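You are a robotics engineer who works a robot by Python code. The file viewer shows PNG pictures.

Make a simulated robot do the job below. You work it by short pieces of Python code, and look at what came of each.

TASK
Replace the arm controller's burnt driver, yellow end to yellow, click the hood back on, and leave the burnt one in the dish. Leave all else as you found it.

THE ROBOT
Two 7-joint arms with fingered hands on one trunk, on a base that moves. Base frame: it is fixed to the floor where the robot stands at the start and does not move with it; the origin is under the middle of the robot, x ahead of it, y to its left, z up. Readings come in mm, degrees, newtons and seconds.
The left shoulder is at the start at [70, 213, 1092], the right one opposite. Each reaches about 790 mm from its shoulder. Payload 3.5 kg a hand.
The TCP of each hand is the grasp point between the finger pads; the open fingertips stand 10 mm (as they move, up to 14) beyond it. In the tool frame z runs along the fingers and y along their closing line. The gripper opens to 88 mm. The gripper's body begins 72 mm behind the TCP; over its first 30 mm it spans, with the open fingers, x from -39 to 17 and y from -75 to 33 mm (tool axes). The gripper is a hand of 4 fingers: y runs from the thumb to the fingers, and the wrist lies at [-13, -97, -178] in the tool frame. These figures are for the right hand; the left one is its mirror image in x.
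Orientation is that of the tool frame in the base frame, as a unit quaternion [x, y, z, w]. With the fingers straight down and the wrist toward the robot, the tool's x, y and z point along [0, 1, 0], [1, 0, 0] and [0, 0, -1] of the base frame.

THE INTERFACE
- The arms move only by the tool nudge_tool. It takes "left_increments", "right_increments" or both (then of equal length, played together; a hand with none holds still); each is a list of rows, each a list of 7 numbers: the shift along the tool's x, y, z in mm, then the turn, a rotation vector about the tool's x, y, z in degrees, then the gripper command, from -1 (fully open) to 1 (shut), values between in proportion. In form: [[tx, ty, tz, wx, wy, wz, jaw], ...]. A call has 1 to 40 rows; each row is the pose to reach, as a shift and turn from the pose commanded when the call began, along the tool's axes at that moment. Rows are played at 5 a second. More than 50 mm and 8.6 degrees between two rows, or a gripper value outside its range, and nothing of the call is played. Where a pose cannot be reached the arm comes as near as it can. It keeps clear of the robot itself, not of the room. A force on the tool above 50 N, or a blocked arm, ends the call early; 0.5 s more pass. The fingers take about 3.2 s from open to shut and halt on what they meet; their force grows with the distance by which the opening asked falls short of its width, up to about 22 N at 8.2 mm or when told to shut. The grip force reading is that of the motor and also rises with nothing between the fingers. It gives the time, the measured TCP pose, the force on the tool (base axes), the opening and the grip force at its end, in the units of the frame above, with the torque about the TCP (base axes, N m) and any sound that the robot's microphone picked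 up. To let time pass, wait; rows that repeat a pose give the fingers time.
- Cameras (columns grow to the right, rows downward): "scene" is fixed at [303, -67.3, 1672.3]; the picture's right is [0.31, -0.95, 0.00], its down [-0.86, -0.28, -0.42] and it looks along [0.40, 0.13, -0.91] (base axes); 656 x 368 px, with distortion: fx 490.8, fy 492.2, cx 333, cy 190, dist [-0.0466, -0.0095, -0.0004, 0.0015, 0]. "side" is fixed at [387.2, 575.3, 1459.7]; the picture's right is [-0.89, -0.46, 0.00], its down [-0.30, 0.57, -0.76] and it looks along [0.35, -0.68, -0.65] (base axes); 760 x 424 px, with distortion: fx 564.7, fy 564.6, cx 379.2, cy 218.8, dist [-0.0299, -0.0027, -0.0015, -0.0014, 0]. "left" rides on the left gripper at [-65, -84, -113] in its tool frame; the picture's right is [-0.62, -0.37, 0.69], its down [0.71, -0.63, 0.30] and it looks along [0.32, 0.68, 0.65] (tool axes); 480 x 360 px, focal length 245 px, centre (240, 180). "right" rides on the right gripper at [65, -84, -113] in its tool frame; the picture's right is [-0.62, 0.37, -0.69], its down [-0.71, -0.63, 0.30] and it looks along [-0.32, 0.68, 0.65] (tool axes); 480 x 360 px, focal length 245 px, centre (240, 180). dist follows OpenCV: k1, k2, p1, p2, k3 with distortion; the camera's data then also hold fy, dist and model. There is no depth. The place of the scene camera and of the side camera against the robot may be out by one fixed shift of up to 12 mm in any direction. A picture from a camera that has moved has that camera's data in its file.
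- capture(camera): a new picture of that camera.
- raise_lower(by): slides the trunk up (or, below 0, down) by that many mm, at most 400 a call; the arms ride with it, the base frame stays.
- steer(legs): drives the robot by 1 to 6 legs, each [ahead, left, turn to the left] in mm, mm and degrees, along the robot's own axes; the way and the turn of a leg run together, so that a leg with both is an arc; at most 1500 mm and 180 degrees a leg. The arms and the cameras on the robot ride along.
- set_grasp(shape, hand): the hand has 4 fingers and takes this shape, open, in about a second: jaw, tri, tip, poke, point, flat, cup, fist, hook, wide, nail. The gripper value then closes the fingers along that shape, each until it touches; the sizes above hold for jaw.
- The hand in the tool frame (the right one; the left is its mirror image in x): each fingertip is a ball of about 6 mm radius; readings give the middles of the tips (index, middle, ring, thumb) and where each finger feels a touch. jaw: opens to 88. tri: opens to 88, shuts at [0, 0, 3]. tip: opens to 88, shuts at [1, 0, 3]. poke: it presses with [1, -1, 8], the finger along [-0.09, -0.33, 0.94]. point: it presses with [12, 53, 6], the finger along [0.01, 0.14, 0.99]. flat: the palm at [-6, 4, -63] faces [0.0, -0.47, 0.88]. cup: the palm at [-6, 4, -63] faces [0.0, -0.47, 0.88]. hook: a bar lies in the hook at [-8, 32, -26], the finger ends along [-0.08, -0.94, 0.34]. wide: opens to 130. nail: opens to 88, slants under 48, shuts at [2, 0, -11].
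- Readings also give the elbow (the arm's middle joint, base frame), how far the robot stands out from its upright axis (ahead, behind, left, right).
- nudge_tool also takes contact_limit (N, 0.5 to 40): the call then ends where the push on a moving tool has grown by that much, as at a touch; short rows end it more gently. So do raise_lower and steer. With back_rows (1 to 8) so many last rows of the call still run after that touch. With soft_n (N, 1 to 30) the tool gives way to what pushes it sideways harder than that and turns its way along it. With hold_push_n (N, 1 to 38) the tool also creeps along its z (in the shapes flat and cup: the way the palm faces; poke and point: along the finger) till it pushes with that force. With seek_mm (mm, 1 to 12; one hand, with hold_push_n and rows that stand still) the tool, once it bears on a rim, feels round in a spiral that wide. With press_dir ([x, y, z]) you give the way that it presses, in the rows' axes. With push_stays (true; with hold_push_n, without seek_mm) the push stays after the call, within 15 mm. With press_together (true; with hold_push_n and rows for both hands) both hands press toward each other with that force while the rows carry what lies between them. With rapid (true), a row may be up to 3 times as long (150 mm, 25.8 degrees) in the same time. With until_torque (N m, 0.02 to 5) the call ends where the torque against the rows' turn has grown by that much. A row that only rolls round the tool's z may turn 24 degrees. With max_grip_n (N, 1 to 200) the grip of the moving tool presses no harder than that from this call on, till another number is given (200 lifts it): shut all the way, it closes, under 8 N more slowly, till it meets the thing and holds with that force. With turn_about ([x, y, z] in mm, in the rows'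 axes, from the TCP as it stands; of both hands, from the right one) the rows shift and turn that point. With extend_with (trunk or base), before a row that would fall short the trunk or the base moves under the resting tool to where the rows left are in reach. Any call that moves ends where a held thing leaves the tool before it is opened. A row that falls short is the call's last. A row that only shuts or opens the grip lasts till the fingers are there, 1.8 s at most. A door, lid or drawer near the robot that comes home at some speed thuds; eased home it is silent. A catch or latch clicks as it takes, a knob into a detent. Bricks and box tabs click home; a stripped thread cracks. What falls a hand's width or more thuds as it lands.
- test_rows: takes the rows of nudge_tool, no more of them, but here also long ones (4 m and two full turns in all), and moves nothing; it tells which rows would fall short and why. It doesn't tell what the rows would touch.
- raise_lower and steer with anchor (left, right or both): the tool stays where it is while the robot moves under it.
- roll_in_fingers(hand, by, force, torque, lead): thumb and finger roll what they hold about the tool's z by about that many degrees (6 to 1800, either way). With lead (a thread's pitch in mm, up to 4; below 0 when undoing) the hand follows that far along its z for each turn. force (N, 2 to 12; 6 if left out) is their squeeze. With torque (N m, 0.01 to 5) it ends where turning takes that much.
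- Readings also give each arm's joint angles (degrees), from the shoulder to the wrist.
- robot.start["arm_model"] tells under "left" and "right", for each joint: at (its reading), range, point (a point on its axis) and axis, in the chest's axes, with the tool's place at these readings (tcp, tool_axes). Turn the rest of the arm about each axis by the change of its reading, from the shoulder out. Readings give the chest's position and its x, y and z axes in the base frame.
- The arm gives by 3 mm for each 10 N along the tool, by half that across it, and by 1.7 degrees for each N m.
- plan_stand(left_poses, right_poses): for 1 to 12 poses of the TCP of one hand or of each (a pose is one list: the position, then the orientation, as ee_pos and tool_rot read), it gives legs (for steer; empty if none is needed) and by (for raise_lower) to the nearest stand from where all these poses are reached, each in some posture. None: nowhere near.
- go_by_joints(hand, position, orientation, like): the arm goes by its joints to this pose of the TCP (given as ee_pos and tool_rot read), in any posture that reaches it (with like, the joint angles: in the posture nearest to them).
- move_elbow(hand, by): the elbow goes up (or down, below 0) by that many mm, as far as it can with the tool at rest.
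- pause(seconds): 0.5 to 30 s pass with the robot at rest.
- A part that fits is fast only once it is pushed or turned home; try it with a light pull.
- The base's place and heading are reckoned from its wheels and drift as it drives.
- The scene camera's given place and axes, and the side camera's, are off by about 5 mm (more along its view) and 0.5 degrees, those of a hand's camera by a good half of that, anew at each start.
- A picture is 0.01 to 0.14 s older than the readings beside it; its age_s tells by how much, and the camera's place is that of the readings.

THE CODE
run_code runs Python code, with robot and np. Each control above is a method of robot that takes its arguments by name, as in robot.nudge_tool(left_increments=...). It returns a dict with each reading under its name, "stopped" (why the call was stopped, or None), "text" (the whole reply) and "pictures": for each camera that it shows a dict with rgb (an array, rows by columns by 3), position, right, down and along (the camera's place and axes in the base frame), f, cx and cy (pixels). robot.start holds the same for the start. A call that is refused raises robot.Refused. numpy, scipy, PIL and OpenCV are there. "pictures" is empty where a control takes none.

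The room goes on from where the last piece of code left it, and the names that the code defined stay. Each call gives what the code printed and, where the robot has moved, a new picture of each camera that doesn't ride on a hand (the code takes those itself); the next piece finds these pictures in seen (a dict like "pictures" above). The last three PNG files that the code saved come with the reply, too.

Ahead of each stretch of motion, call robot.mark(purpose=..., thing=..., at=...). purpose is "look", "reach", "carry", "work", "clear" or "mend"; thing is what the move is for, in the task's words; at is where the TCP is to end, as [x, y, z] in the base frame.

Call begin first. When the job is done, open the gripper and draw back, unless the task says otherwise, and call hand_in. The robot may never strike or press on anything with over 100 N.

Request:
begin()

```text
The code runs in /workdir/runs/start0.
time: 0.0
left_ee_pos: [441.8, 156.5, 1037.0]
left_tool_rot: [0.707, 0.707, -0.001, -0.001]
left_contact_force: [0.4, -0.3, 0.8]
left_torque: [0.0, 0.0, -0.02]
left_finger_gap: 87.7
left_grip_force: 0.1
left_shape: jaw
left_fingertips: [[-4.9, 49.3, 2.1], [9.1, 50.8, 3.2], [23.4, 49.7, -0.2], [-0.2, -49.9, 0.5]]
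left_joint angles: [169.9, 21.6, 32.4, 129.1, 37.9, -10.6, 1.7]
left_elbow: [142.3, 308.1, 1362.0]
right_ee_pos: [502.3, -233.2, 1039.6]
right_tool_rot: [0.708, 0.707, -0.001, -0.001]
right_contact_force: [0.0, -0.3, 0.2]
right_torque: [-0.02, 0.0, 0.02]
right_finger_gap: 87.7
right_grip_force: 0.1
right_shape: jaw
right_fingertips: [[5.4, 49.4, 1.8], [-9.3, 50.5, 3.0], [-23.2, 49.3, -0.2], [0.1, -49.9, 1.3]]
right_joint angles: [169.5, 5.2, -3.0, 116.8, 1.3, -15.5, -6.2]
right_elbow: [152.3, -240.9, 1374.3]
trunk travel left (down, up): [-655.0, 185.0]
robot x, y, heading: [-0.3, 0.4, -0.2]
stands out: [566.0, 265.0, 377.0, 290.0]
chest position: [2.3, -0.1, 1091.5]
chest axes: [[1.0, 0.0, -0.0023], [0.0, 1.0, 0.0], [0.0023, 0.0, 1.0]]
at 0 s; pictures: scene, side
```

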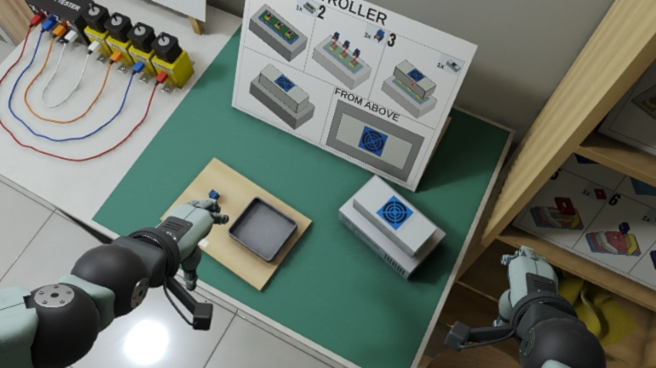

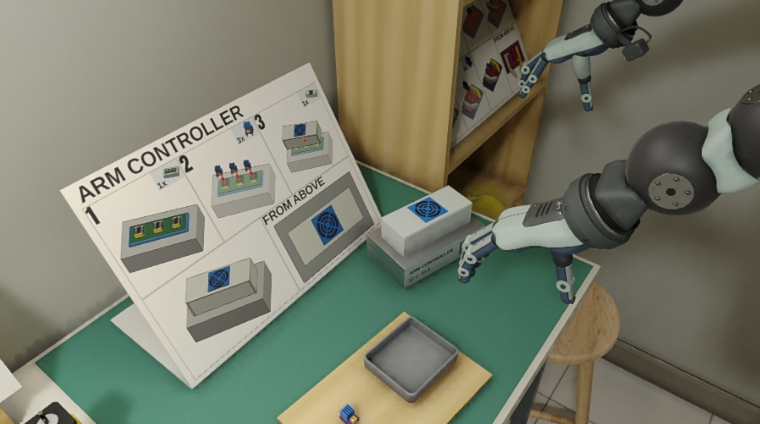

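```python
from PIL import Image
import cv2
print(robot.start.keys())
for k,p in robot.start['pictures'].items():
    print(k,{a:(b if a!='rgb' else b.shape) for a,b in p.items()})
def save(p,name,box=None,s=1):
    im=p['rgb'] if isinstance(p,dict) else p
    if box: im=im[box[1]:box[3],box[0]:box[2]]
    im=cv2.resize(np.ascontiguousarray(im),None,fx=s,fy=s,interpolation=cv2.INTER_CUBIC)
    Image.fromarray(im).save(name)
P0=robot.start['pictures']
save(P0['side'],'a.png',(50,50,400,400),3)
save(P0['scene'],'b.png',(150,130,480,310),4)
save(P0['side'],'c.png',(270,170,520,424),4)
print(robot.start['arm_model'])
```

```text
dict_keys(['stopped', 'text', 'time', 'left_ee_pos', 'left_tool_rot', 'left_contact_force', 'left_torque', 'left_finger_gap', 'left_grip_force', 'left_shape', 'left_fingertips', 'left_joint angles', 'left_elbow', 'right_ee_pos', 'right_tool_rot', 'right_contact_force', 'right_torque', 'right_finger_gap', 'right_grip_force', 'right_shape', 'right_fingertips', 'right_joint angles', 'right_elbow', 'trunk travel left (down, up)', 'robot x, y, heading', 'stands out', 'chest position', 'chest axes', 'pictures', 'arm_model'])
scene {'position': array([ 303. ,  -67.3, 1672.3]), 'right': array([ 0.3127, -0.9498,  0.    ]), 'down': array([-0.8634, -0.2843, -0.4168]), 'along': array([ 0.3959,  0.1303, -0.909 ]), 'f': 490.8, 'cx': 333.0, 'cy': 190.0, 'fy': 492.2, 'dist': array([-0.0466, -0.0095, -0.0004,  0.0015,  0.    ]), 'model': 'radial', 'age_s': 0.038, 'rgb': (368, 656, 3)}
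right {'position': array([ 417.3, -168.9, 1153.3]), 'right': array([ 0.3681, -0.6207,  0.6923]), 'down': array([-0.6311, -0.7135, -0.3042]), 'along': array([ 0.6828, -0.325 , -0.6544]), 'f': 245.0, 'cx': 240.0, 'cy': 180.0, 'age_s': 0.032, 'rgb': (360, 480, 3)}
left {'position': array([ 358.4,   90.4, 1150.8]), 'right': array([-0.3689, -0.6196, -0.6928]), 'down': array([-0.6295,  0.7149, -0.3043]), 'along': array([ 0.6839,  0.3239, -0.6538]), 'f': 245.0, 'cx': 240.0, 'cy': 180.0, 'age_s': 0.031, 'rgb': (360, 480, 3)}
side {'position': array([ 387.2,  575.3, 1459.7]), 'right': array([-0.8869, -0.4619,  0.    ]), 'down': array([-0.2986,  0.5734, -0.7629]), 'along': array([ 0.3524, -0.6767, -0.6465]), 'f': 564.7, 'cx': 379.2, 'cy': 218.8, 'fy': 564.6, 'dist': array([-0.0299, -0.0027, -0.0015, -0.0014,  0.    ]), 'model': 'radial', 'age_s': 0.039, 'rgb': (424, 760, 3)}
{'left': {'at': [169.86, 21.56, 32.38, 129.14, 37.89, -10.56, 1.7], 'range': [[-66.0, 170.0], [-23.0, 147.0], [-147.0, 147.0], [2.0, 144.0], [-84.0, 84.0], [-115.0, 115.0], [-172.0, 172.0]], 'point': [[67.5, 145.4, 0.3], [67.5, 212.9, 0.3], [81.8, 245.4, 81.4], [140.2, 306.9, 271.9], [285.9, 169.1, 173.3], [339.4, 168.7, 124.7], [372.7, 168.7, 80.9]], 'axis': [[0.0, -1.0, 0.0], [-0.9848, 0.0, 0.1738], [-0.1616, -0.3675, -0.9159], [0.4734, 0.7854, -0.3987], [0.6719, -0.0293, 0.7401], [-0.0238, -0.9996, -0.0179], [-0.6046, 0.0001, 0.7965]], 'slides': [False, False, False, False, False, False, False], 'tcp': [436.9, 156.1, -52.8], 'tool_axes': [[0.0001, 1.0, 0.0], [1.0, -0.0001, 0.0035], [0.0035, 0.0, -1.0]]}, 'right': {'at': [169.52, 5.17, -2.97, 116.79, 1.34, -15.45, -6.18], 'range': [[-66.0, 170.0], [-23.0, 147.0], [-147.0, 147.0], [2.0, 144.0], [-84.0, 84.0], [-115.0, 115.0], [-172.0, 172.0]], 'point': [[67.5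, -145.4, 0.3], [67.5, -212.9, 0.3], [83.3, -220.9, 87.1], [148.7, -241.0, 284.1], [342.4, -245.2, 172.8], [399.8, -247.2, 128.8], [433.0, -247.2, 85.0]], 'axis': [[0.0, -1.0, 0.0], [0.9837, 0.0, -0.1796], [0.1788, -0.0902, 0.9797], [0.0671, 0.9946, 0.0793], [-0.6021, 0.1037, -0.7916], [-0.0856, -0.9942, -0.0651], [0.6047, 0.0001, -0.7964]], 'slides': [False, False, False, False, False, False, False], 'tcp': [497.3, -234.6, -48.7], 'tool_axes': [[-0.0001, 1.0, 0.0], [1.0, 0.0001, 0.0036], [0.0036, 0.0, -1.0]]}}
at 0 s; pictures: a.png, b.png, c.png
```

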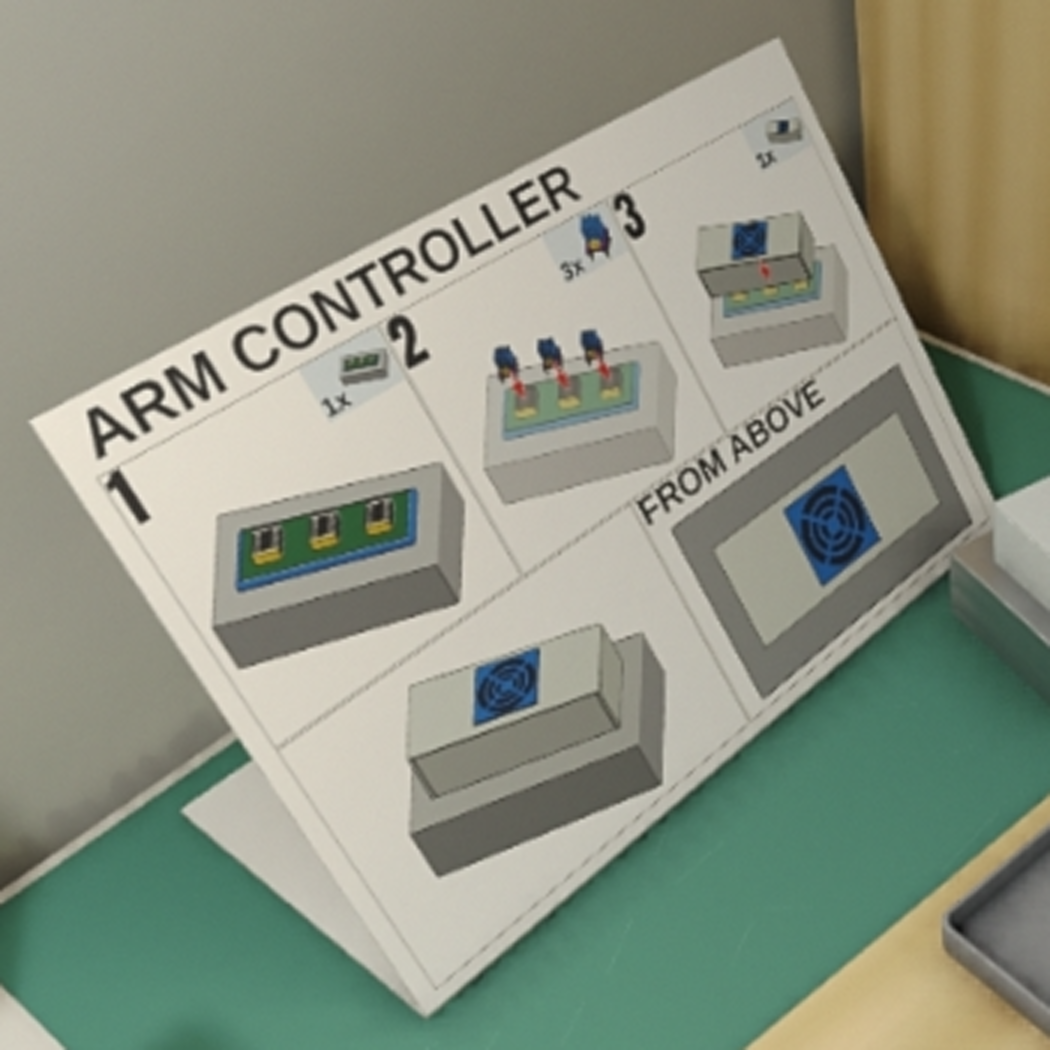

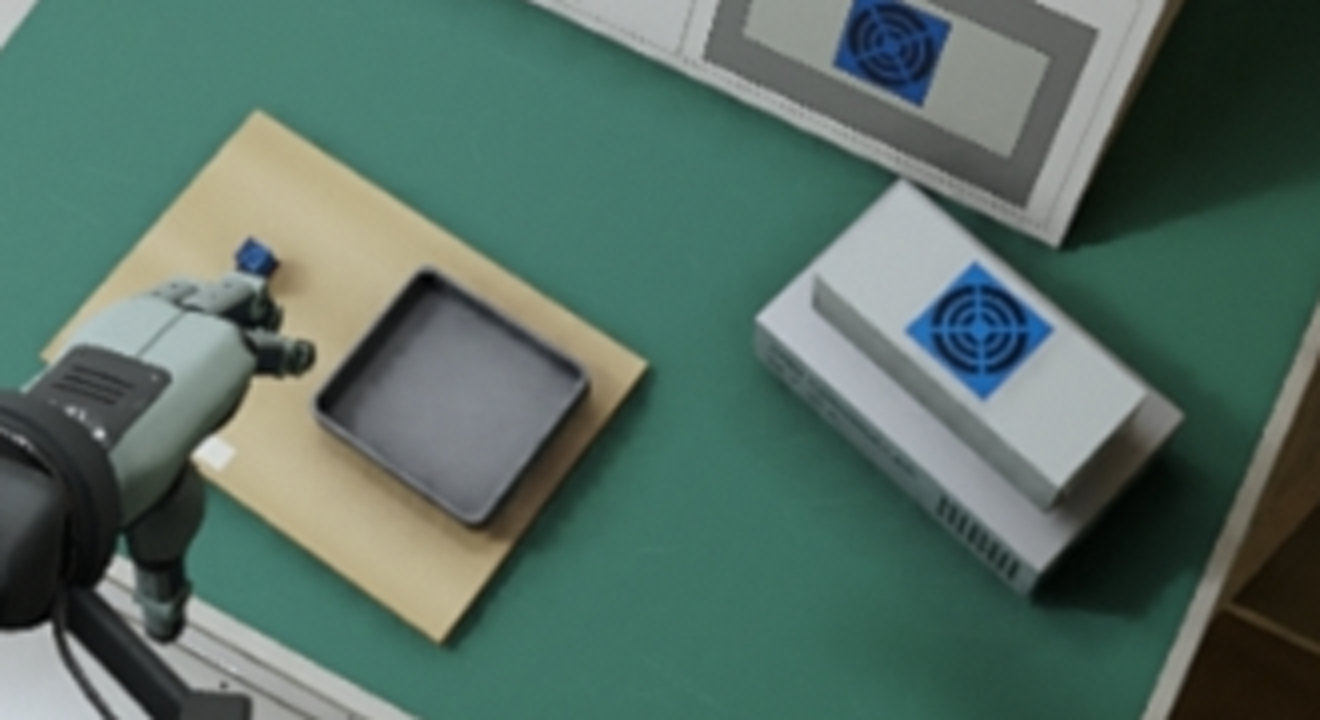

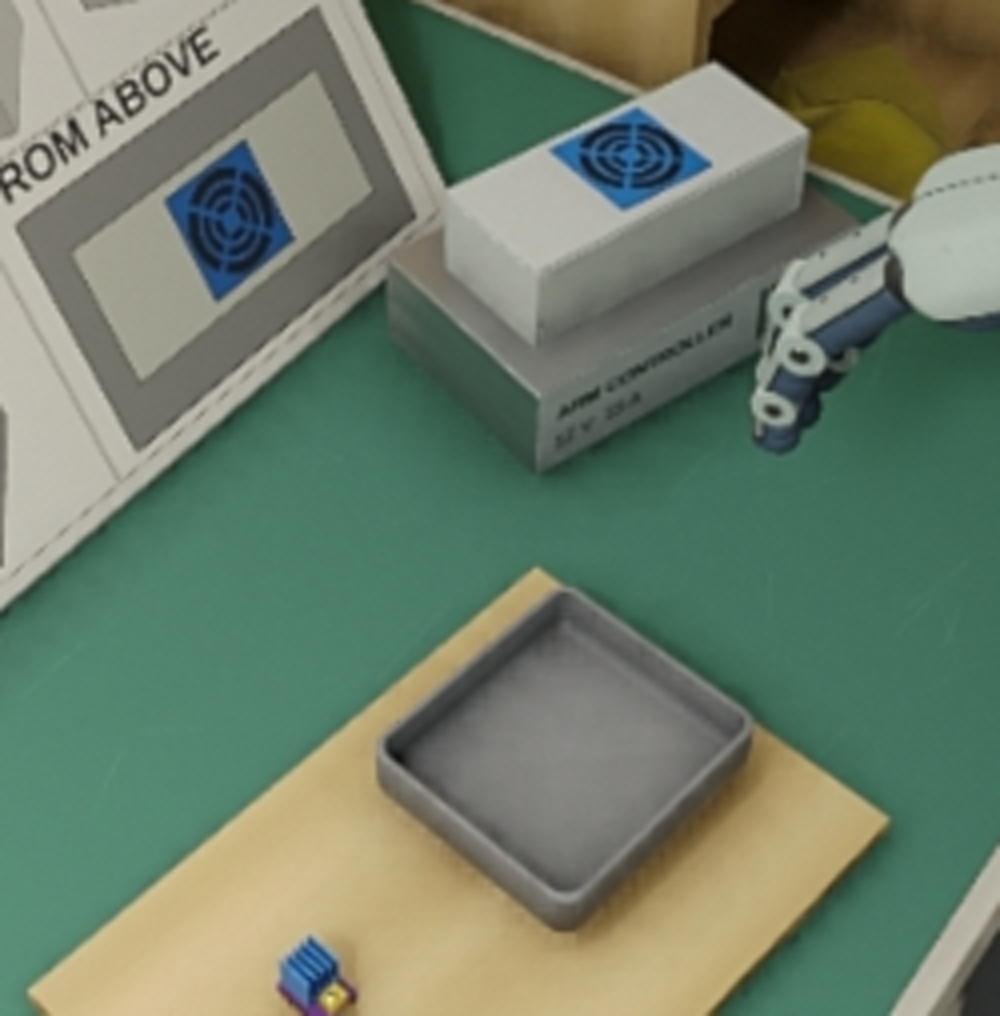

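```python
save(P0['left'],'a.png',None,2.5)
save(P0['right'],'b.png',None,2.5)
save(P0['scene'],'c.png',(220,0,490,200),4)
from scipy.spatial.transform import Rotation as Rot
def cam(p):
    K=np.array([[p['f'],0,p['cx']],[0,p.get('fy',p['f']),p['cy']],[0,0,1.]])
    d=np.array(p.get('dist',np.zeros(5)),float)
    R=np.array([p['right'],p['down'],p['along']],float)
    return K,d,R,np.array(p['position'],float)
def ray(p,u,v):
    K,d,R,c=cam(p)
    n=cv2.undistortPoints(np.array([[[u,v]]],float),K,d)[0,0]
    r=R.T@np.array([n[0],n[1],1.]); return c,r/np.linalg.norm(r)
def proj(p,X):
    K,d,R,c=cam(p)
    X=np.atleast_2d(np.array(X,float))
    Y=(X-c)@R.T
    return cv2.projectPoints(Y,np.zeros(3),np.zeros(3),K,d)[0][:,0]
def onz(p,u,v,z):
    c,r=ray(p,u,v); return c+r*(z-c[2])/r[2]
def tri(*obs):
    A=np.zeros((3,3));b=np.zeros(3);rs=[]
    for p,u,v in obs:
        c,r=ray(p,u,v);M=np.eye(3)-np.outer(r,r);A+=M;b+=M@c;rs.append((c,M))
    X=np.linalg.solve(A,b)
    return X,[round(float(np.linalg.norm(M@(X-c))),1) for c,M in rs]
np.set_printoptions(precision=1,suppress=True)
def zp(x,y,box,s): return (box[0]+(x+.5)/s-.5, box[1]+(y+.5)/s-.5)
sc=lambda x,y:(P0['scene'],)+zp(x,y,(150,130),4)
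sd=lambda x,y:(P0['side'],)+zp(x,y,(270,170),4)
pairs={'hood near-left':((815,275),(540,268)),'hood far-left':((903,178),(446,191)),'hood far-right':((1146,393),(716,63)),'hood near-right':((1060,492),(808,130)),
'fan':((979,330),(631,156)),'fan nl':((906,329),(623,210)),'fan fl':((976,260),(552,150)),'fan fr':((1054,329),(640,107)),'fan nr':((984,401),(713,162)),
'base nl top':((756,320),(540,393)),'hood nl bot':((814,303),(538,345)),'base nl bot':((757,355),(540,472)),
'board fr':((650,366),(537,567)),'board nr':((443,642),(889,822)),'board fl':((258,110),(28,992)),'driver':((255,253),(308,958)),
'dish fr':((590,381),(566,588)),'dish fl':((427,266),(379,752)),'dish nl':((314,405),(566,903)),'dish nr':((476,526),(752,722))}
for k,(a,b) in pairs.items(): print(k,*tri(sc(*a),sd(*b)))
```

```text
hood near-left [639.2   5.7 896.6] [2.2, 2.2]
hood far-left [692.8 -17.6 897.5] [0.2, 0.2]
hood far-right [ 630.1 -142.7  896.6] [1.3, 1.3]
hood near-right [ 579.1 -119.1  895.4] [3.1, 3.1]
fan [635.5 -68.4 898.4] [1.8, 1.8]
fan nl [626.1 -38.7 897.1] [1.3, 1.3]
fan fl [665.9 -58.5 897.7] [1.0, 1.0]
fan fr [645.3 -98.6 898.6] [1.3, 1.3]
fan nr [605.  -78.8 899.2] [1.9, 1.9]
base nl top [627.1  28.1 856.5] [2.2, 2.2]
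hood nl bot [640.6   5.6 857.7] [0.3, 0.3]
base nl bot [626.8  27.2 813.2] [1.5, 1.5]
board fr [605.7  72.7 815.4] [2.2, 2.2]
board nr [454.2 117.  813.6] [1.6, 1.6]
board fl [671.8 302.5 816.5] [1.8, 1.8]
driver [592.5 263.  839. ] [2.0, 2.0]
dish fr [584.3  92.9 835.9] [3.2, 3.2]
dish fl [611.7 184.6 836.1] [1.1, 1.1]
dish nl [532.1 207.7 836.1] [1.5, 1.5]
dish nr [504.2 117.2 836.7] [3.1, 3.1]
at 0 s; pictures: a.png, b.png, c.png
```

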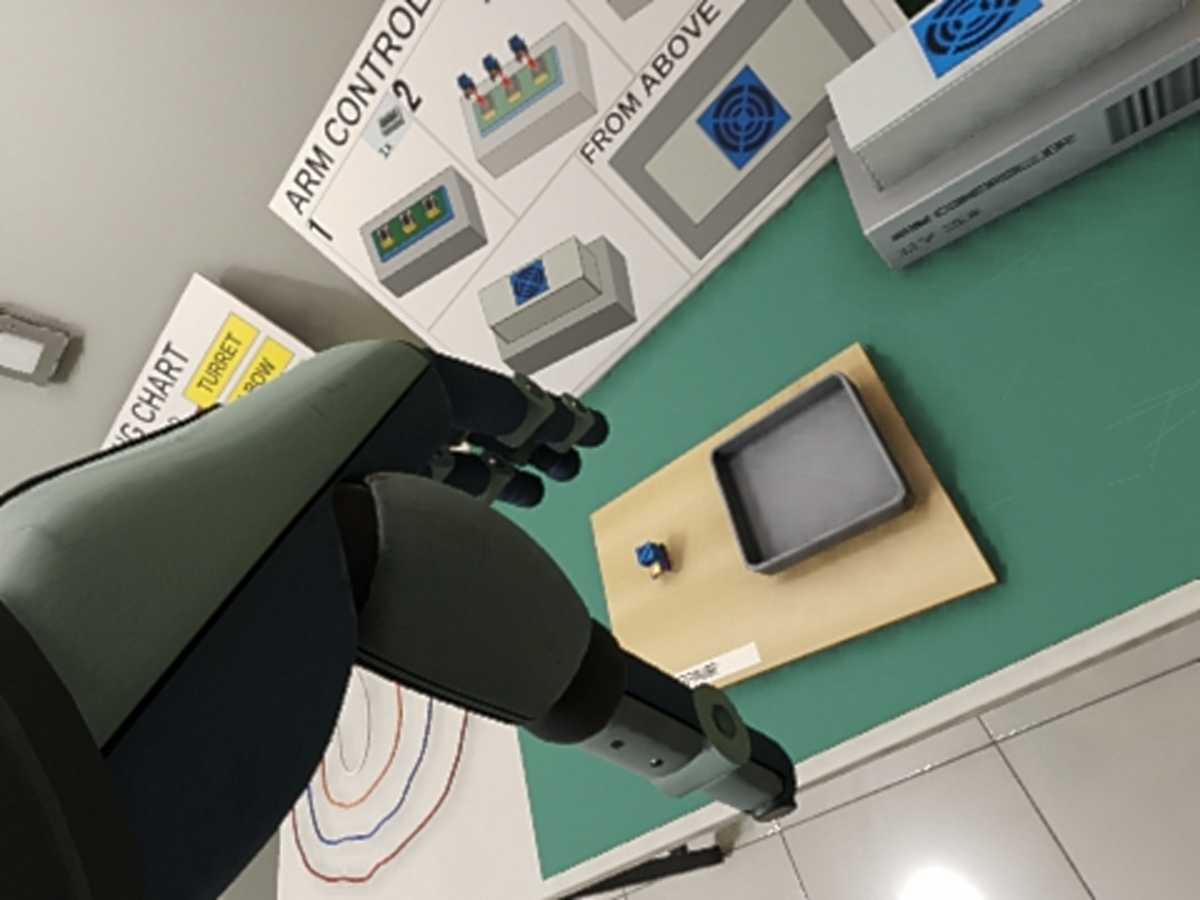

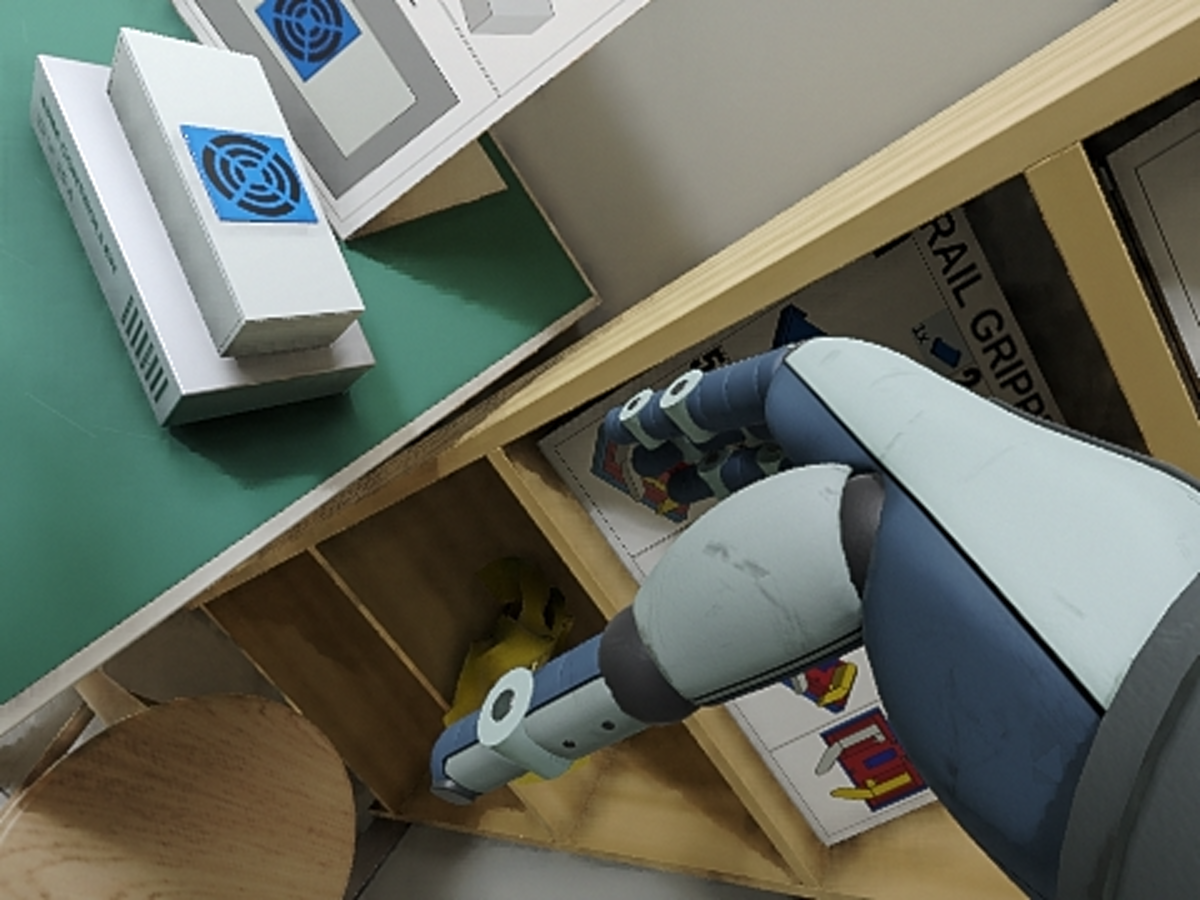

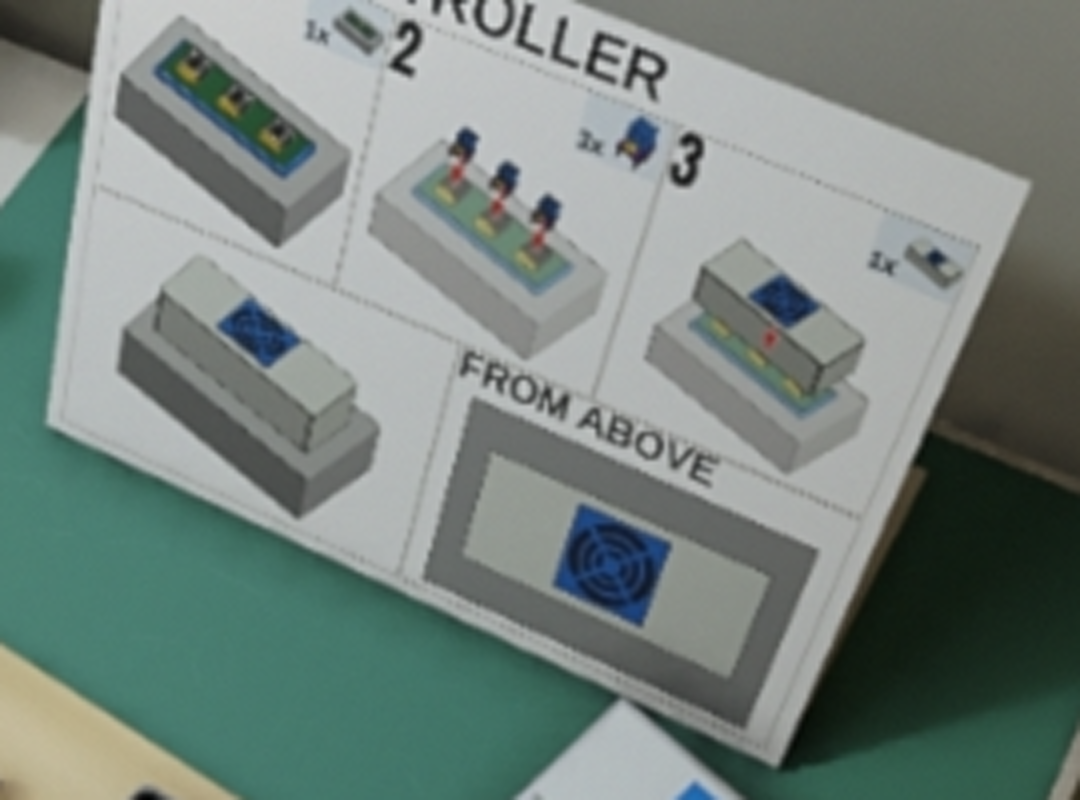

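```python
save(P0['right'],'a.png',(0,0,180,180),6)
save(P0['left'],'b.png',(300,0,480,150),6)
save(P0['left'],'c.png',(220,130,410,290),6)
L=lambda x,y:(P0['left'],)+zp(x,y,(0,0),2.5)
Rr=lambda x,y:(P0['right'],)+zp(x,y,(0,0),2.5)
print(tri(L(855,152),Rr(122,28)))
print(tri(L(827,84),Rr(256,56)))
print(tri(L(936,77),Rr(181,125)))
print(tri(L(909,25),Rr(283,138)))
print(tri(L(868,234),Rr(38,55)))
print(tri(L(882,191),Rr(108,91)))
print(tri(L(893,268),Rr(30,118)))
```

```text
(array([630.6,  -0.3, 896.4]), [2.4, 2.4])
(array([679.4, -24.8, 899.7]), [1.2, 1.2])
(array([616.8, -43.6, 899.7]), [1.2, 1.2])
(array([655.5, -63.1, 900.9]), [0.9, 0.9])
(array([618.9,  21.4, 857. ]), [1.8, 1.8])
(array([630.8,  -0.9, 859.4]), [1.7, 1.7])
(array([619.4,  21.2, 816.4]), [0.6, 0.6])
at 0 s; pictures: a.png, b.png, c.png
```

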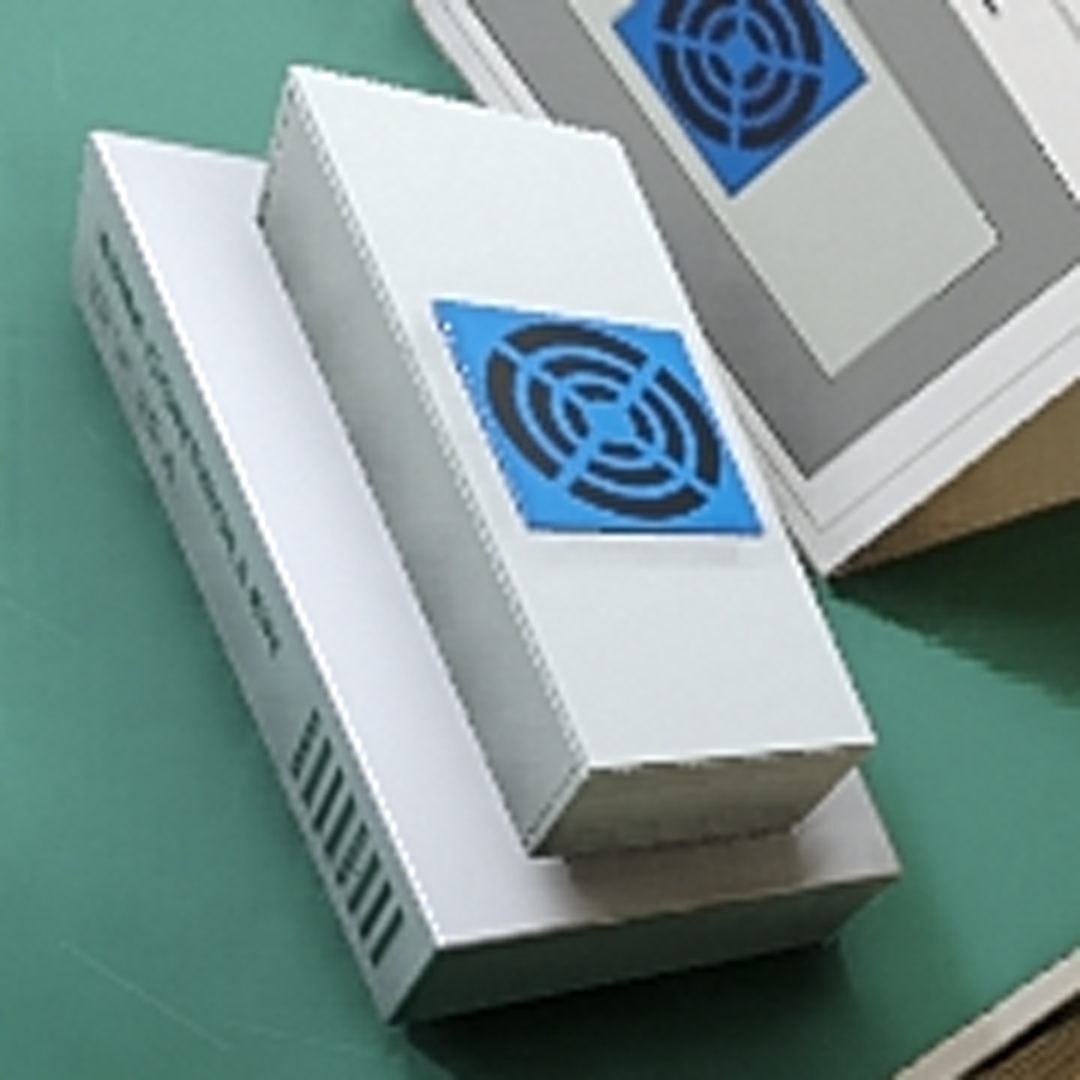

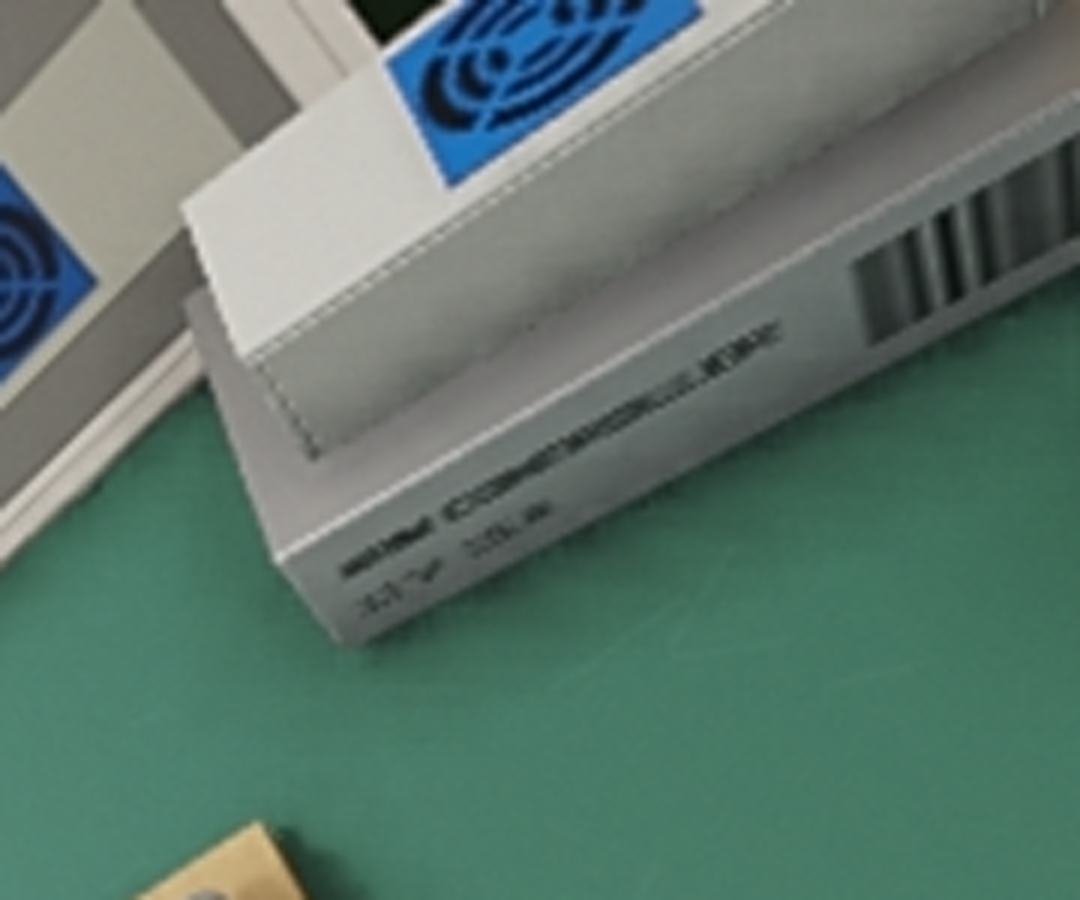

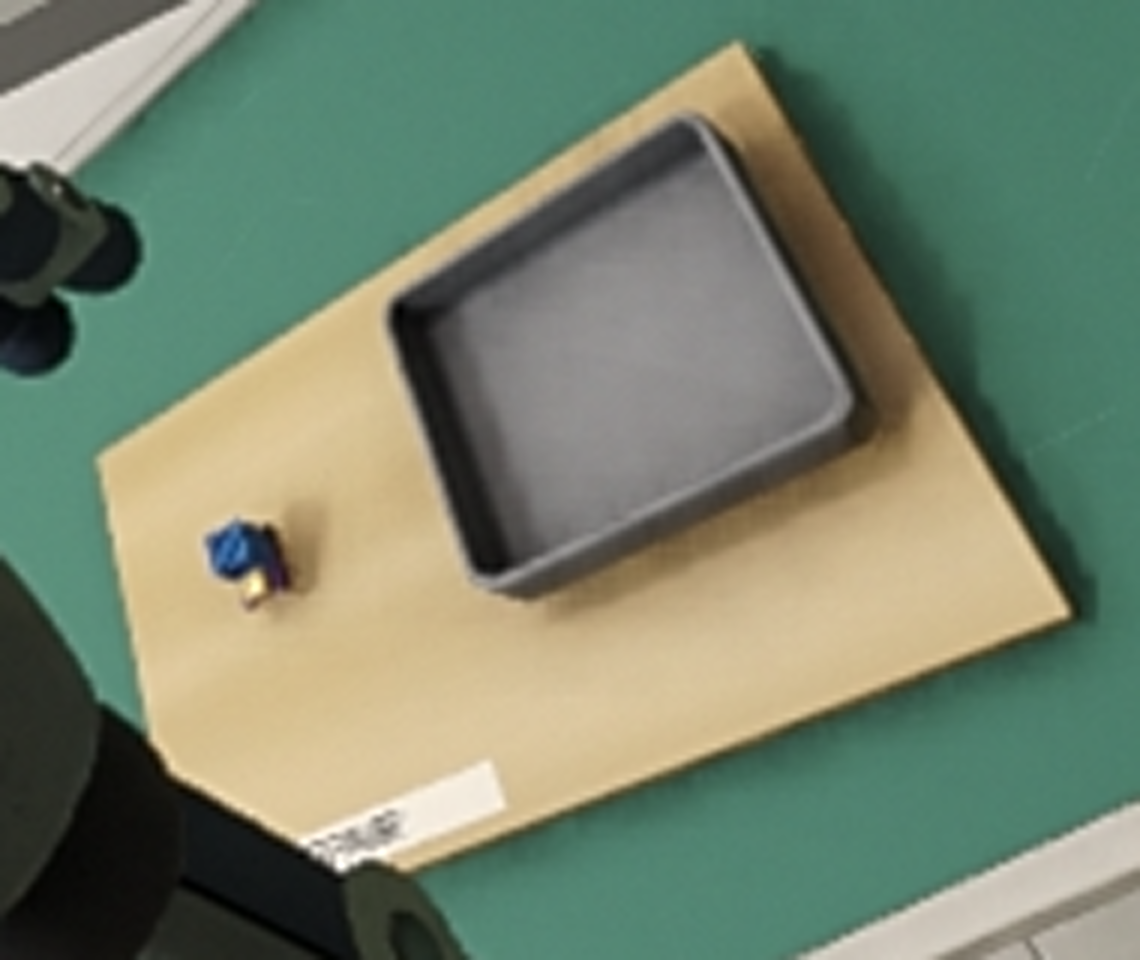

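```python
from scipy.optimize import least_squares
OBS=[]  # (camname, pic, pointname, u, v)
def add(camn,p,d,box=(0,0),s=1):
    for k,(x,y) in d.items():
        OBS.append((camn,p,k)+zp(x,y,box,s))
nm={'hood near-left':'Hnl','hood far-left':'Hfl','hood far-right':'Hfr','hood near-right':'Hnr'}
add('scene',P0['scene'],{nm.get(k,k):a for k,(a,b) in pairs.items() if not k.startswith('dish') and k!='driver'},(150,130),4)
add('side',P0['side'],{nm.get(k,k):b for k,(a,b) in pairs.items() if not k.startswith('dish') and k!='driver'},(270,170),4)
add('scene',P0['scene'],{'base fr top':(1185,414),'base nr top':(1035,570)},(150,130),4)
add('right',P0['right'],{'Hnl':(292,66),'Hfl':(617,137),'Hfr':(876,741),'Hnr':(588,769),'fan':(603,418),'fan nl':(432,298),'fan fl':(679,331),'fan fr':(764,533),'fan nr':(528,526),'base nl top':(92,130),'hood nl bot':(257,222),'base fr top':(900,872),'base nr top':(438,948)},(0,0),6)
add('left',P0['left'],{'Hnl':(247,362),'Hfl':(182,205),'fan nl':(450,188),'fan fl':(384,61),'fan nr':(706,9),'base nl top':(280,562),'hood nl bot':(312,462),'base nl bot':(341,648)},(300,0),6)
add('left',P0['left'],{'board fr':(741,40),'board nr':(1073,613),'board fl':(96,460)},(220,130),6)
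CN=['scene','side','left','right']
CORR={c:np.zeros(6) for c in CN}
def fix(camn,p,e=None):
    e=CORR[camn] if e is None else e
    K,d,R,c=cam(p)
    q=dict(p); R2=Rot.from_rotvec(np.radians(e[3:])).as_matrix()@R
    q['right'],q['down'],q['along']=R2; q['position']=c+R.T@e[:3]
    return q
PTS={}
def bundle(verbose=True):
    names=sorted({o[2] for o in OBS if sum(1 for q in OBS if q[2]==o[2])>1})
    X0=[tri(*[(o[1],o[3],o[4]) for o in OBS if o[2]==n])[0] for n in names]
    groups={}
    for o in OBS:
        if o[2] in names: groups.setdefault(id(o[1]),[]).append(o)
    def res(x):
        E={c:x[6*i:6*i+6] for i,c in enumerate(CN)}; sh=x[24:27]; X=x[27:].reshape(-1,3)
        r=[]
        for g in groups.values():
            c,p=g[0][0],g[0][1]
            uv=proj(fix(c,p,E[c]),[X[names.index(o[2])] for o in g])
            r+=list(((uv-np.array([[o[3],o[4]] for o in g]))/0.4).ravel())
        for c in CN:
            e=E[c].copy()
            if c in('scene','side'):
                e[:3]-=cam(P0[c])[2]@sh; r+=list(e/np.array([3,3,5,.3,.3,.3]))
            else: r+=list(e/np.array([1.7,1.7,2.7,.17,.17,.17]))
        r+=list(sh/6)
        return np.array(r)
    s=least_squares(res,np.r_[np.zeros(27),np.ravel(X0)],loss='soft_l1',f_scale=2)
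    for i,c in enumerate(CN): CORR[c]=s.x[6*i:6*i+6]
    for i,n in enumerate(names): PTS[n]=s.x[27+3*i:30+3*i]
    if verbose:
        print('rms',np.sqrt(np.mean(s.fun**2)),'shift',s.x[24:27])
        for c in CN: print(c,np.round(CORR[c],2).tolist())
        for n in names: print(n,PTS[n])
bundle()
S=fix('scene',P0['scene']);D=fix('side',P0['side'])
print('sheet top right',tri((S,477,45),(D,309,63)),'bot right',tri((S,415,191),(D,381,221)),'bot left',tri((S,232,106),(D,192,388)))
print('table far right',onz(S,516,130,815),'near right',onz(S,420,367,815), onz(D,599,265,815))
Rp=fix('right',P0['right'])
print('shelf front-left post',tri((Rp,484/2.5,453/2.5),(S,496,237)))
def Ry(yaw,tilt=0,roll=0):
    R0=Rot.from_matrix(np.array([[0,1,0],[1,0,0],[0,0,-1]],float).T)
    return Rot.from_euler('z',yaw,degrees=True)*R0*Rot.from_euler('xy',[tilt,roll],degrees=True)
```

```text
rms 0.7608758124793223 shift [-2.8 -4.4 -5.9]
scene [4.3, 6.27, 6.58, -0.09, 0.1, -0.26]
side [5.68, 3.39, 5.63, -0.14, -0.18, -0.26]
left [-1.64, 0.09, 2.52, 0.18, -0.02, 0.25]
right [0.27, 1.31, -0.81, 0.05, -0.0, -0.07]
Hfl [686.  -22.5 894.9]
Hfr [ 623.9 -145.5  896. ]
Hnl [634.    1.7 894.8]
Hnr [ 573.2 -121.   895.3]
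base fr top [ 638.2 -167.7  851.6]
base nl bot [621.5  24.1 813.6]
base nl top [622.2  23.7 854.5]
base nr top [ 553.1 -123.5  844.9]
board fl [667.9 296.9 815.5]
board fr [601.2  68.7 814.8]
board nr [450.7 113.5 812.1]
fan [629.1 -71.2 897.6]
fan fl [659.5 -61.7 897.3]
fan fr [ 639.1 -101.8  897.5]
fan nl [619.8 -41.8 896.5]
fan nr [599.1 -82.3 897.5]
hood nl bot [634.7   1.5 855.4]
sheet top right (array([ 864.1, -121.8, 1069.7]), [0.5, 0.5]) bot right (array([721.6, -97.6, 814.7]), [2.8, 2.8]) bot left (array([791.6, 311.5, 812.5]), [0.4, 0.4])
table far right [ 913.4 -260.1  815. ] near right [ 412.6 -183.3  815. ] [ 362.9 -160.6  815. ]
shelf front-left post (array([ 669.1, -258.2,  826.8]), [0.7, 0.7])
at 0 s; pictures: none, as the robot has not moved
```

```python
from scipy.interpolate import PchipInterpolator
ST=dict(robot.start)
def upd(r,show=None):
    for k,v in r.items():
        if k not in('pictures',): ST[k]=v
    if show: 
        h=show
        print('stopped:',r['stopped'],'| t',r.get('time'))
        for k,v in r.items():
            if (k.startswith(h) and 'joint' not in k and 'elbow' not in k) or 'sound' in k or 'heard' in k: print('  ',k,v)
    return r
def pose(h): return np.array(ST[h+'_ee_pos'],float),Rot.from_quat(ST[h+'_tool_rot'])
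JAW={'left':-1.,'right':-1.}
def mkrows(h,wps,step=30,astep=6,n=None,ease=True):
    # wps: list of (pos,Rot or None,jaw or None)
    p0,R0=pose(h); Z=[np.r_[0,0,0,0,0,0,JAW[h]]]; Rl=R0; s=[0]
    for p,R,j in wps:
        R=Rl if R is None else R
        z=np.r_[R0.inv().apply(np.array(p,float)-p0),np.degrees((R0.inv()*R).as_rotvec()),Z[-1][6] if j is None else j]
        s.append(s[-1]+max(np.linalg.norm(z[:3]-Z[-1][:3])/step,np.degrees((Rl.inv()*R).magnitude())/astep,1e-3)); Z.append(z); Rl=R
    f=PchipInterpolator(s,np.array(Z))
    if n is None: n=int(max(1,np.ceil(s[-1]*(1.25 if ease else 1))))
    t=np.arange(1,n+1)/n
    if ease: t=0.4*t+0.6*(0.5-0.5*np.cos(np.pi*t))
    rows=f(t*s[-1]); rows[:,6]=np.clip(rows[:,6],-1,1)
    return rows.tolist()
def go(h,wps,step=30,astep=6,n=None,ease=True,show=True,**kw):
    rows=mkrows(h,wps,step,astep,n,ease)
    r=robot.nudge_tool(**{h+'_increments':rows},**kw); JAW[h]=rows[-1][6]
    return upd(r,h if show else None)
def test(h,wps,**k):
    print(robot.test_rows(**{h+'_increments':mkrows(h,wps,**k)})['text'])
def cap(c): return robot.capture(camera=c)['pictures'][c]
YAW=-26.5
w=[((590,-120,990),Ry(-20),None),((629.3,-71.8,925),Ry(YAW),None)]
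test('right',w+[((629.3,-71.8,878),None,None)])
robot.mark(purpose='reach',thing='hood',at=[629,-72,879])
r=go('right',w)
print(r['text'])
R1=cap('right'); save(R1,'a.png',None,2.5)
```

```text
every row is in reach
right fingertips at the last pose, as now bent (base frame): [[674.0, -90.0, 878.0], [669.0, -103.0, 877.0], [663.0, -116.0, 880.0], [583.0, -51.0, 879.0]]
stopped: None | t 3.2
   right_ee_pos [628.2, -73.9, 928.7]
   right_tool_rot [0.85, 0.527, 0.003, 0.001]
   right_contact_force [0.1, -0.3, 0.1]
   right_torque [-0.03, -0.02, -0.01]
   right_finger_gap 87.9
   right_grip_force 0.1
   right_shape jaw
   right_fingertips [[5.4, 49.4, 1.8], [-9.3, 50.5, 3.0], [-23.2, 49.3, -0.2], [0.1, -49.9, 1.3]]
time: 3.2
left_ee_pos: [440.7, 157.3, 1037.0]
left_tool_rot: [0.707, 0.707, -0.001, 0.0]
left_contact_force: [-0.6, 0.7, -0.8]
left_torque: [0.03, 0.0, 0.0]
left_finger_gap: 87.7
left_grip_force: 0.1
left_shape: jaw
left_fingertips: [[-4.9, 49.3, 2.1], [9.1, 50.8, 3.2], [23.4, 49.7, -0.2], [-0.2, -49.9, 0.5]]
left_joint angles: [170.0, 21.6, 32.4, 129.3, 37.9, -10.7, 1.8]
left_elbow: [140.5, 307.8, 1362.1]
right_ee_pos: [628.2, -73.9, 928.7]
right_tool_rot: [0.85, 0.527, 0.003, 0.001]
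right_contact_force: [0.1, -0.3, 0.1]
right_torque: [-0.03, -0.02, -0.01]
right_finger_gap: 87.9
right_grip_force: 0.1
right_shape: jaw
right_fingertips: [[5.4, 49.4, 1.8], [-9.3, 50.5, 3.0], [-23.2, 49.3, -0.2], [0.1, -49.9, 1.3]]
right_joint angles: [130.4, -15.7, 21.4, 75.3, 37.3, -21.6, 26.4]
right_elbow: [303.1, -124.8, 1252.8]
right joints allow a turn about the tool's z of: [10.0, -120.0]
trunk travel left (down, up): [-655.0, 185.0]
robot x, y, heading: [-0.3, 0.4, -0.2]
stands out: [685.0, 265.0, 379.0, 277.0]
chest position: [3.8, 1.2, 1090.9]
chest axes: [[1.0, 0.0, -0.003], [0.0, 1.0, -0.0009], [0.003, 0.0009, 1.0]]
at 3 s; pictures: scene, side, a.png
```

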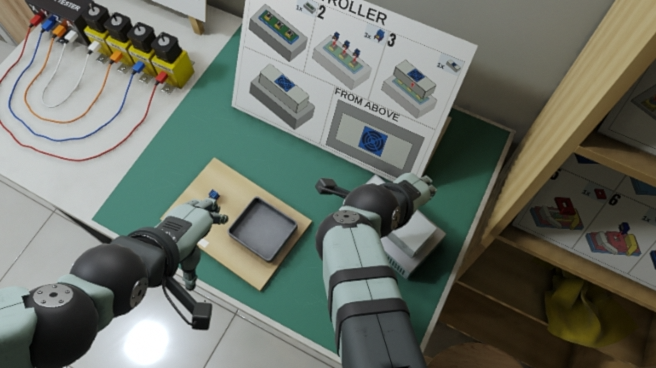

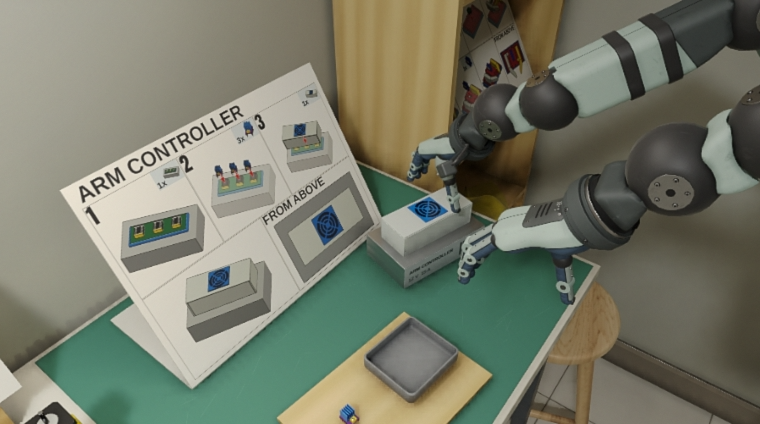

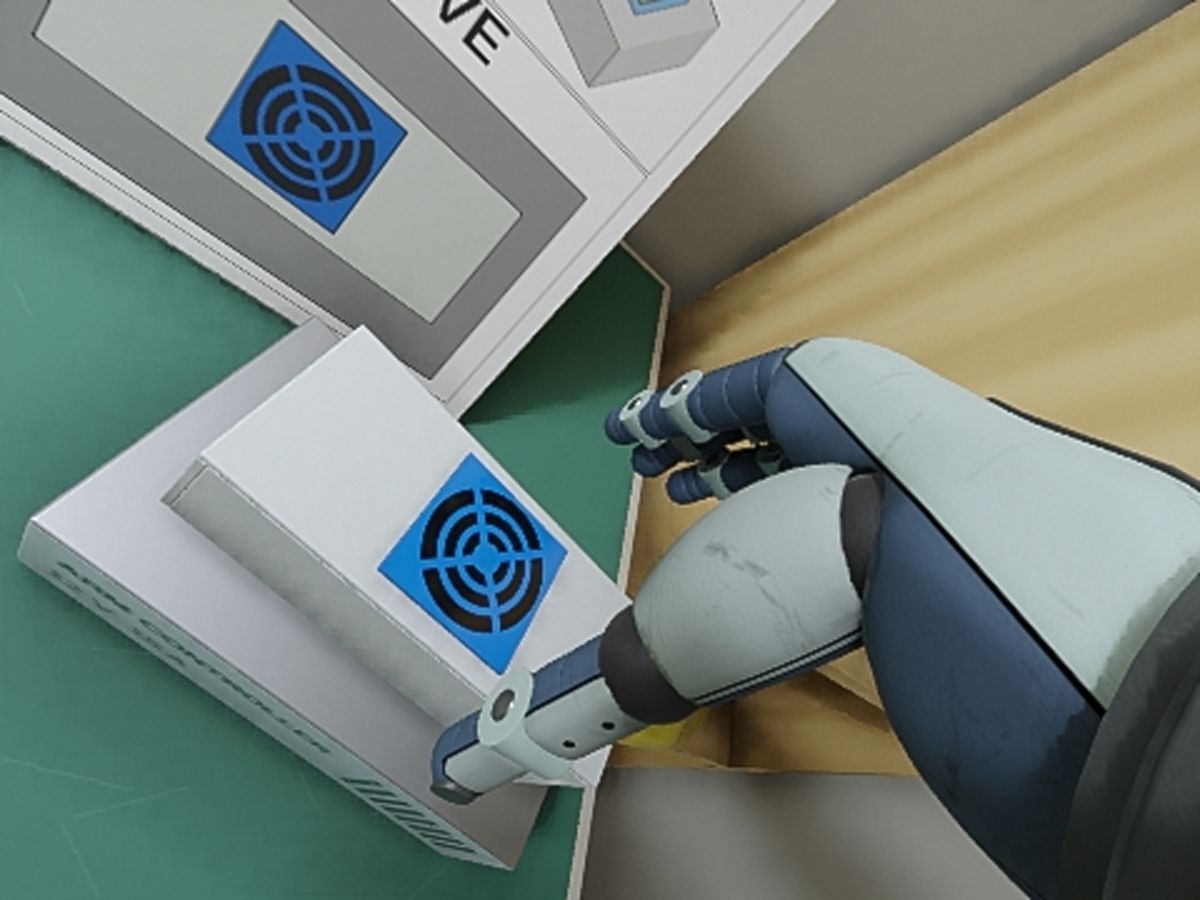

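```python
add('right',R1,{'Hnl':(200,455),'Hfl':(362,325),'fan':(488,555),'fan nl':(379,568),'fan fl':(471,452),'fan fr':(568,550),'fan nr':(501,676),'base nl top':(29,519),'hood nl bot':(162,501),'base nl bot':(17,558),'base nr top':(512,869),'Hnr':(595,787),'base fl top':(313,315)},(0,0),2.5)
bundle()
def overlay(camn,p,pts,name,box=None,s=3,lines=()):
    im=p['rgb']; box=box or (0,0,im.shape[1],im.shape[0])
    im=cv2.resize(np.ascontiguousarray(im[box[1]:box[3],box[0]:box[2]]),None,fx=s,fy=s,interpolation=cv2.INTER_CUBIC)
    q=fix(camn,p)
    f=lambda X:((proj(q,X)-np.array(box[:2])+.5)*s-.5)
    if len(pts):
        for u in f(pts): cv2.circle(im,(int(round(u[0])),int(round(u[1]))),2,(255,0,0),-1)
    for l in lines:
        cv2.polylines(im,[np.round(f(l)*16).astype(np.int32)],False,(255,0,0),1,cv2.LINE_AA,4)
    Image.fromarray(im).save(name)
p,R=pose('right')
overlay('right',R1,list(PTS.values())+list(p+R.apply(ST['right_fingertips'])),'a.png',(0,100,300,360),4)
```

```text
rms 0.8917629604109065 shift [-1.8 -1.4 -2.7]
scene [2.21, 2.69, 1.4, -0.05, -0.02, -0.17]
side [2.83, 3.32, 0.68, 0.02, -0.02, -0.18]
left [-2.41, 0.57, 5.27, 0.27, 0.02, 0.24]
right [1.09, 1.08, 1.67, 0.01, 0.07, -0.13]
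Hfl [690.9 -21.3 890.6]
Hfr [ 629.1 -145.8  891.3]
Hnl [638.7   3.4 890.6]
Hnr [ 578.  -121.   890.4]
base fr top [ 643.3 -168.4  846.6]
base nl bot [626.2  25.5 808.2]
base nl top [626.9  25.7 850. ]
base nr top [ 553.3 -124.6  849.4]
board fl [672.2 301.4 811. ]
board fr [605.3  70.8 810. ]
board nr [453.1 115.9 808. ]
fan [634.6 -70.9 893.9]
fan fl [664.8 -61.  892.9]
fan fr [ 644.8 -101.5  892.9]
fan nl [624.2 -41.  892.6]
fan nr [603.8 -81.7 892.9]
hood nl bot [639.1   3.  850.9]
at 3 s; pictures: a.png
```

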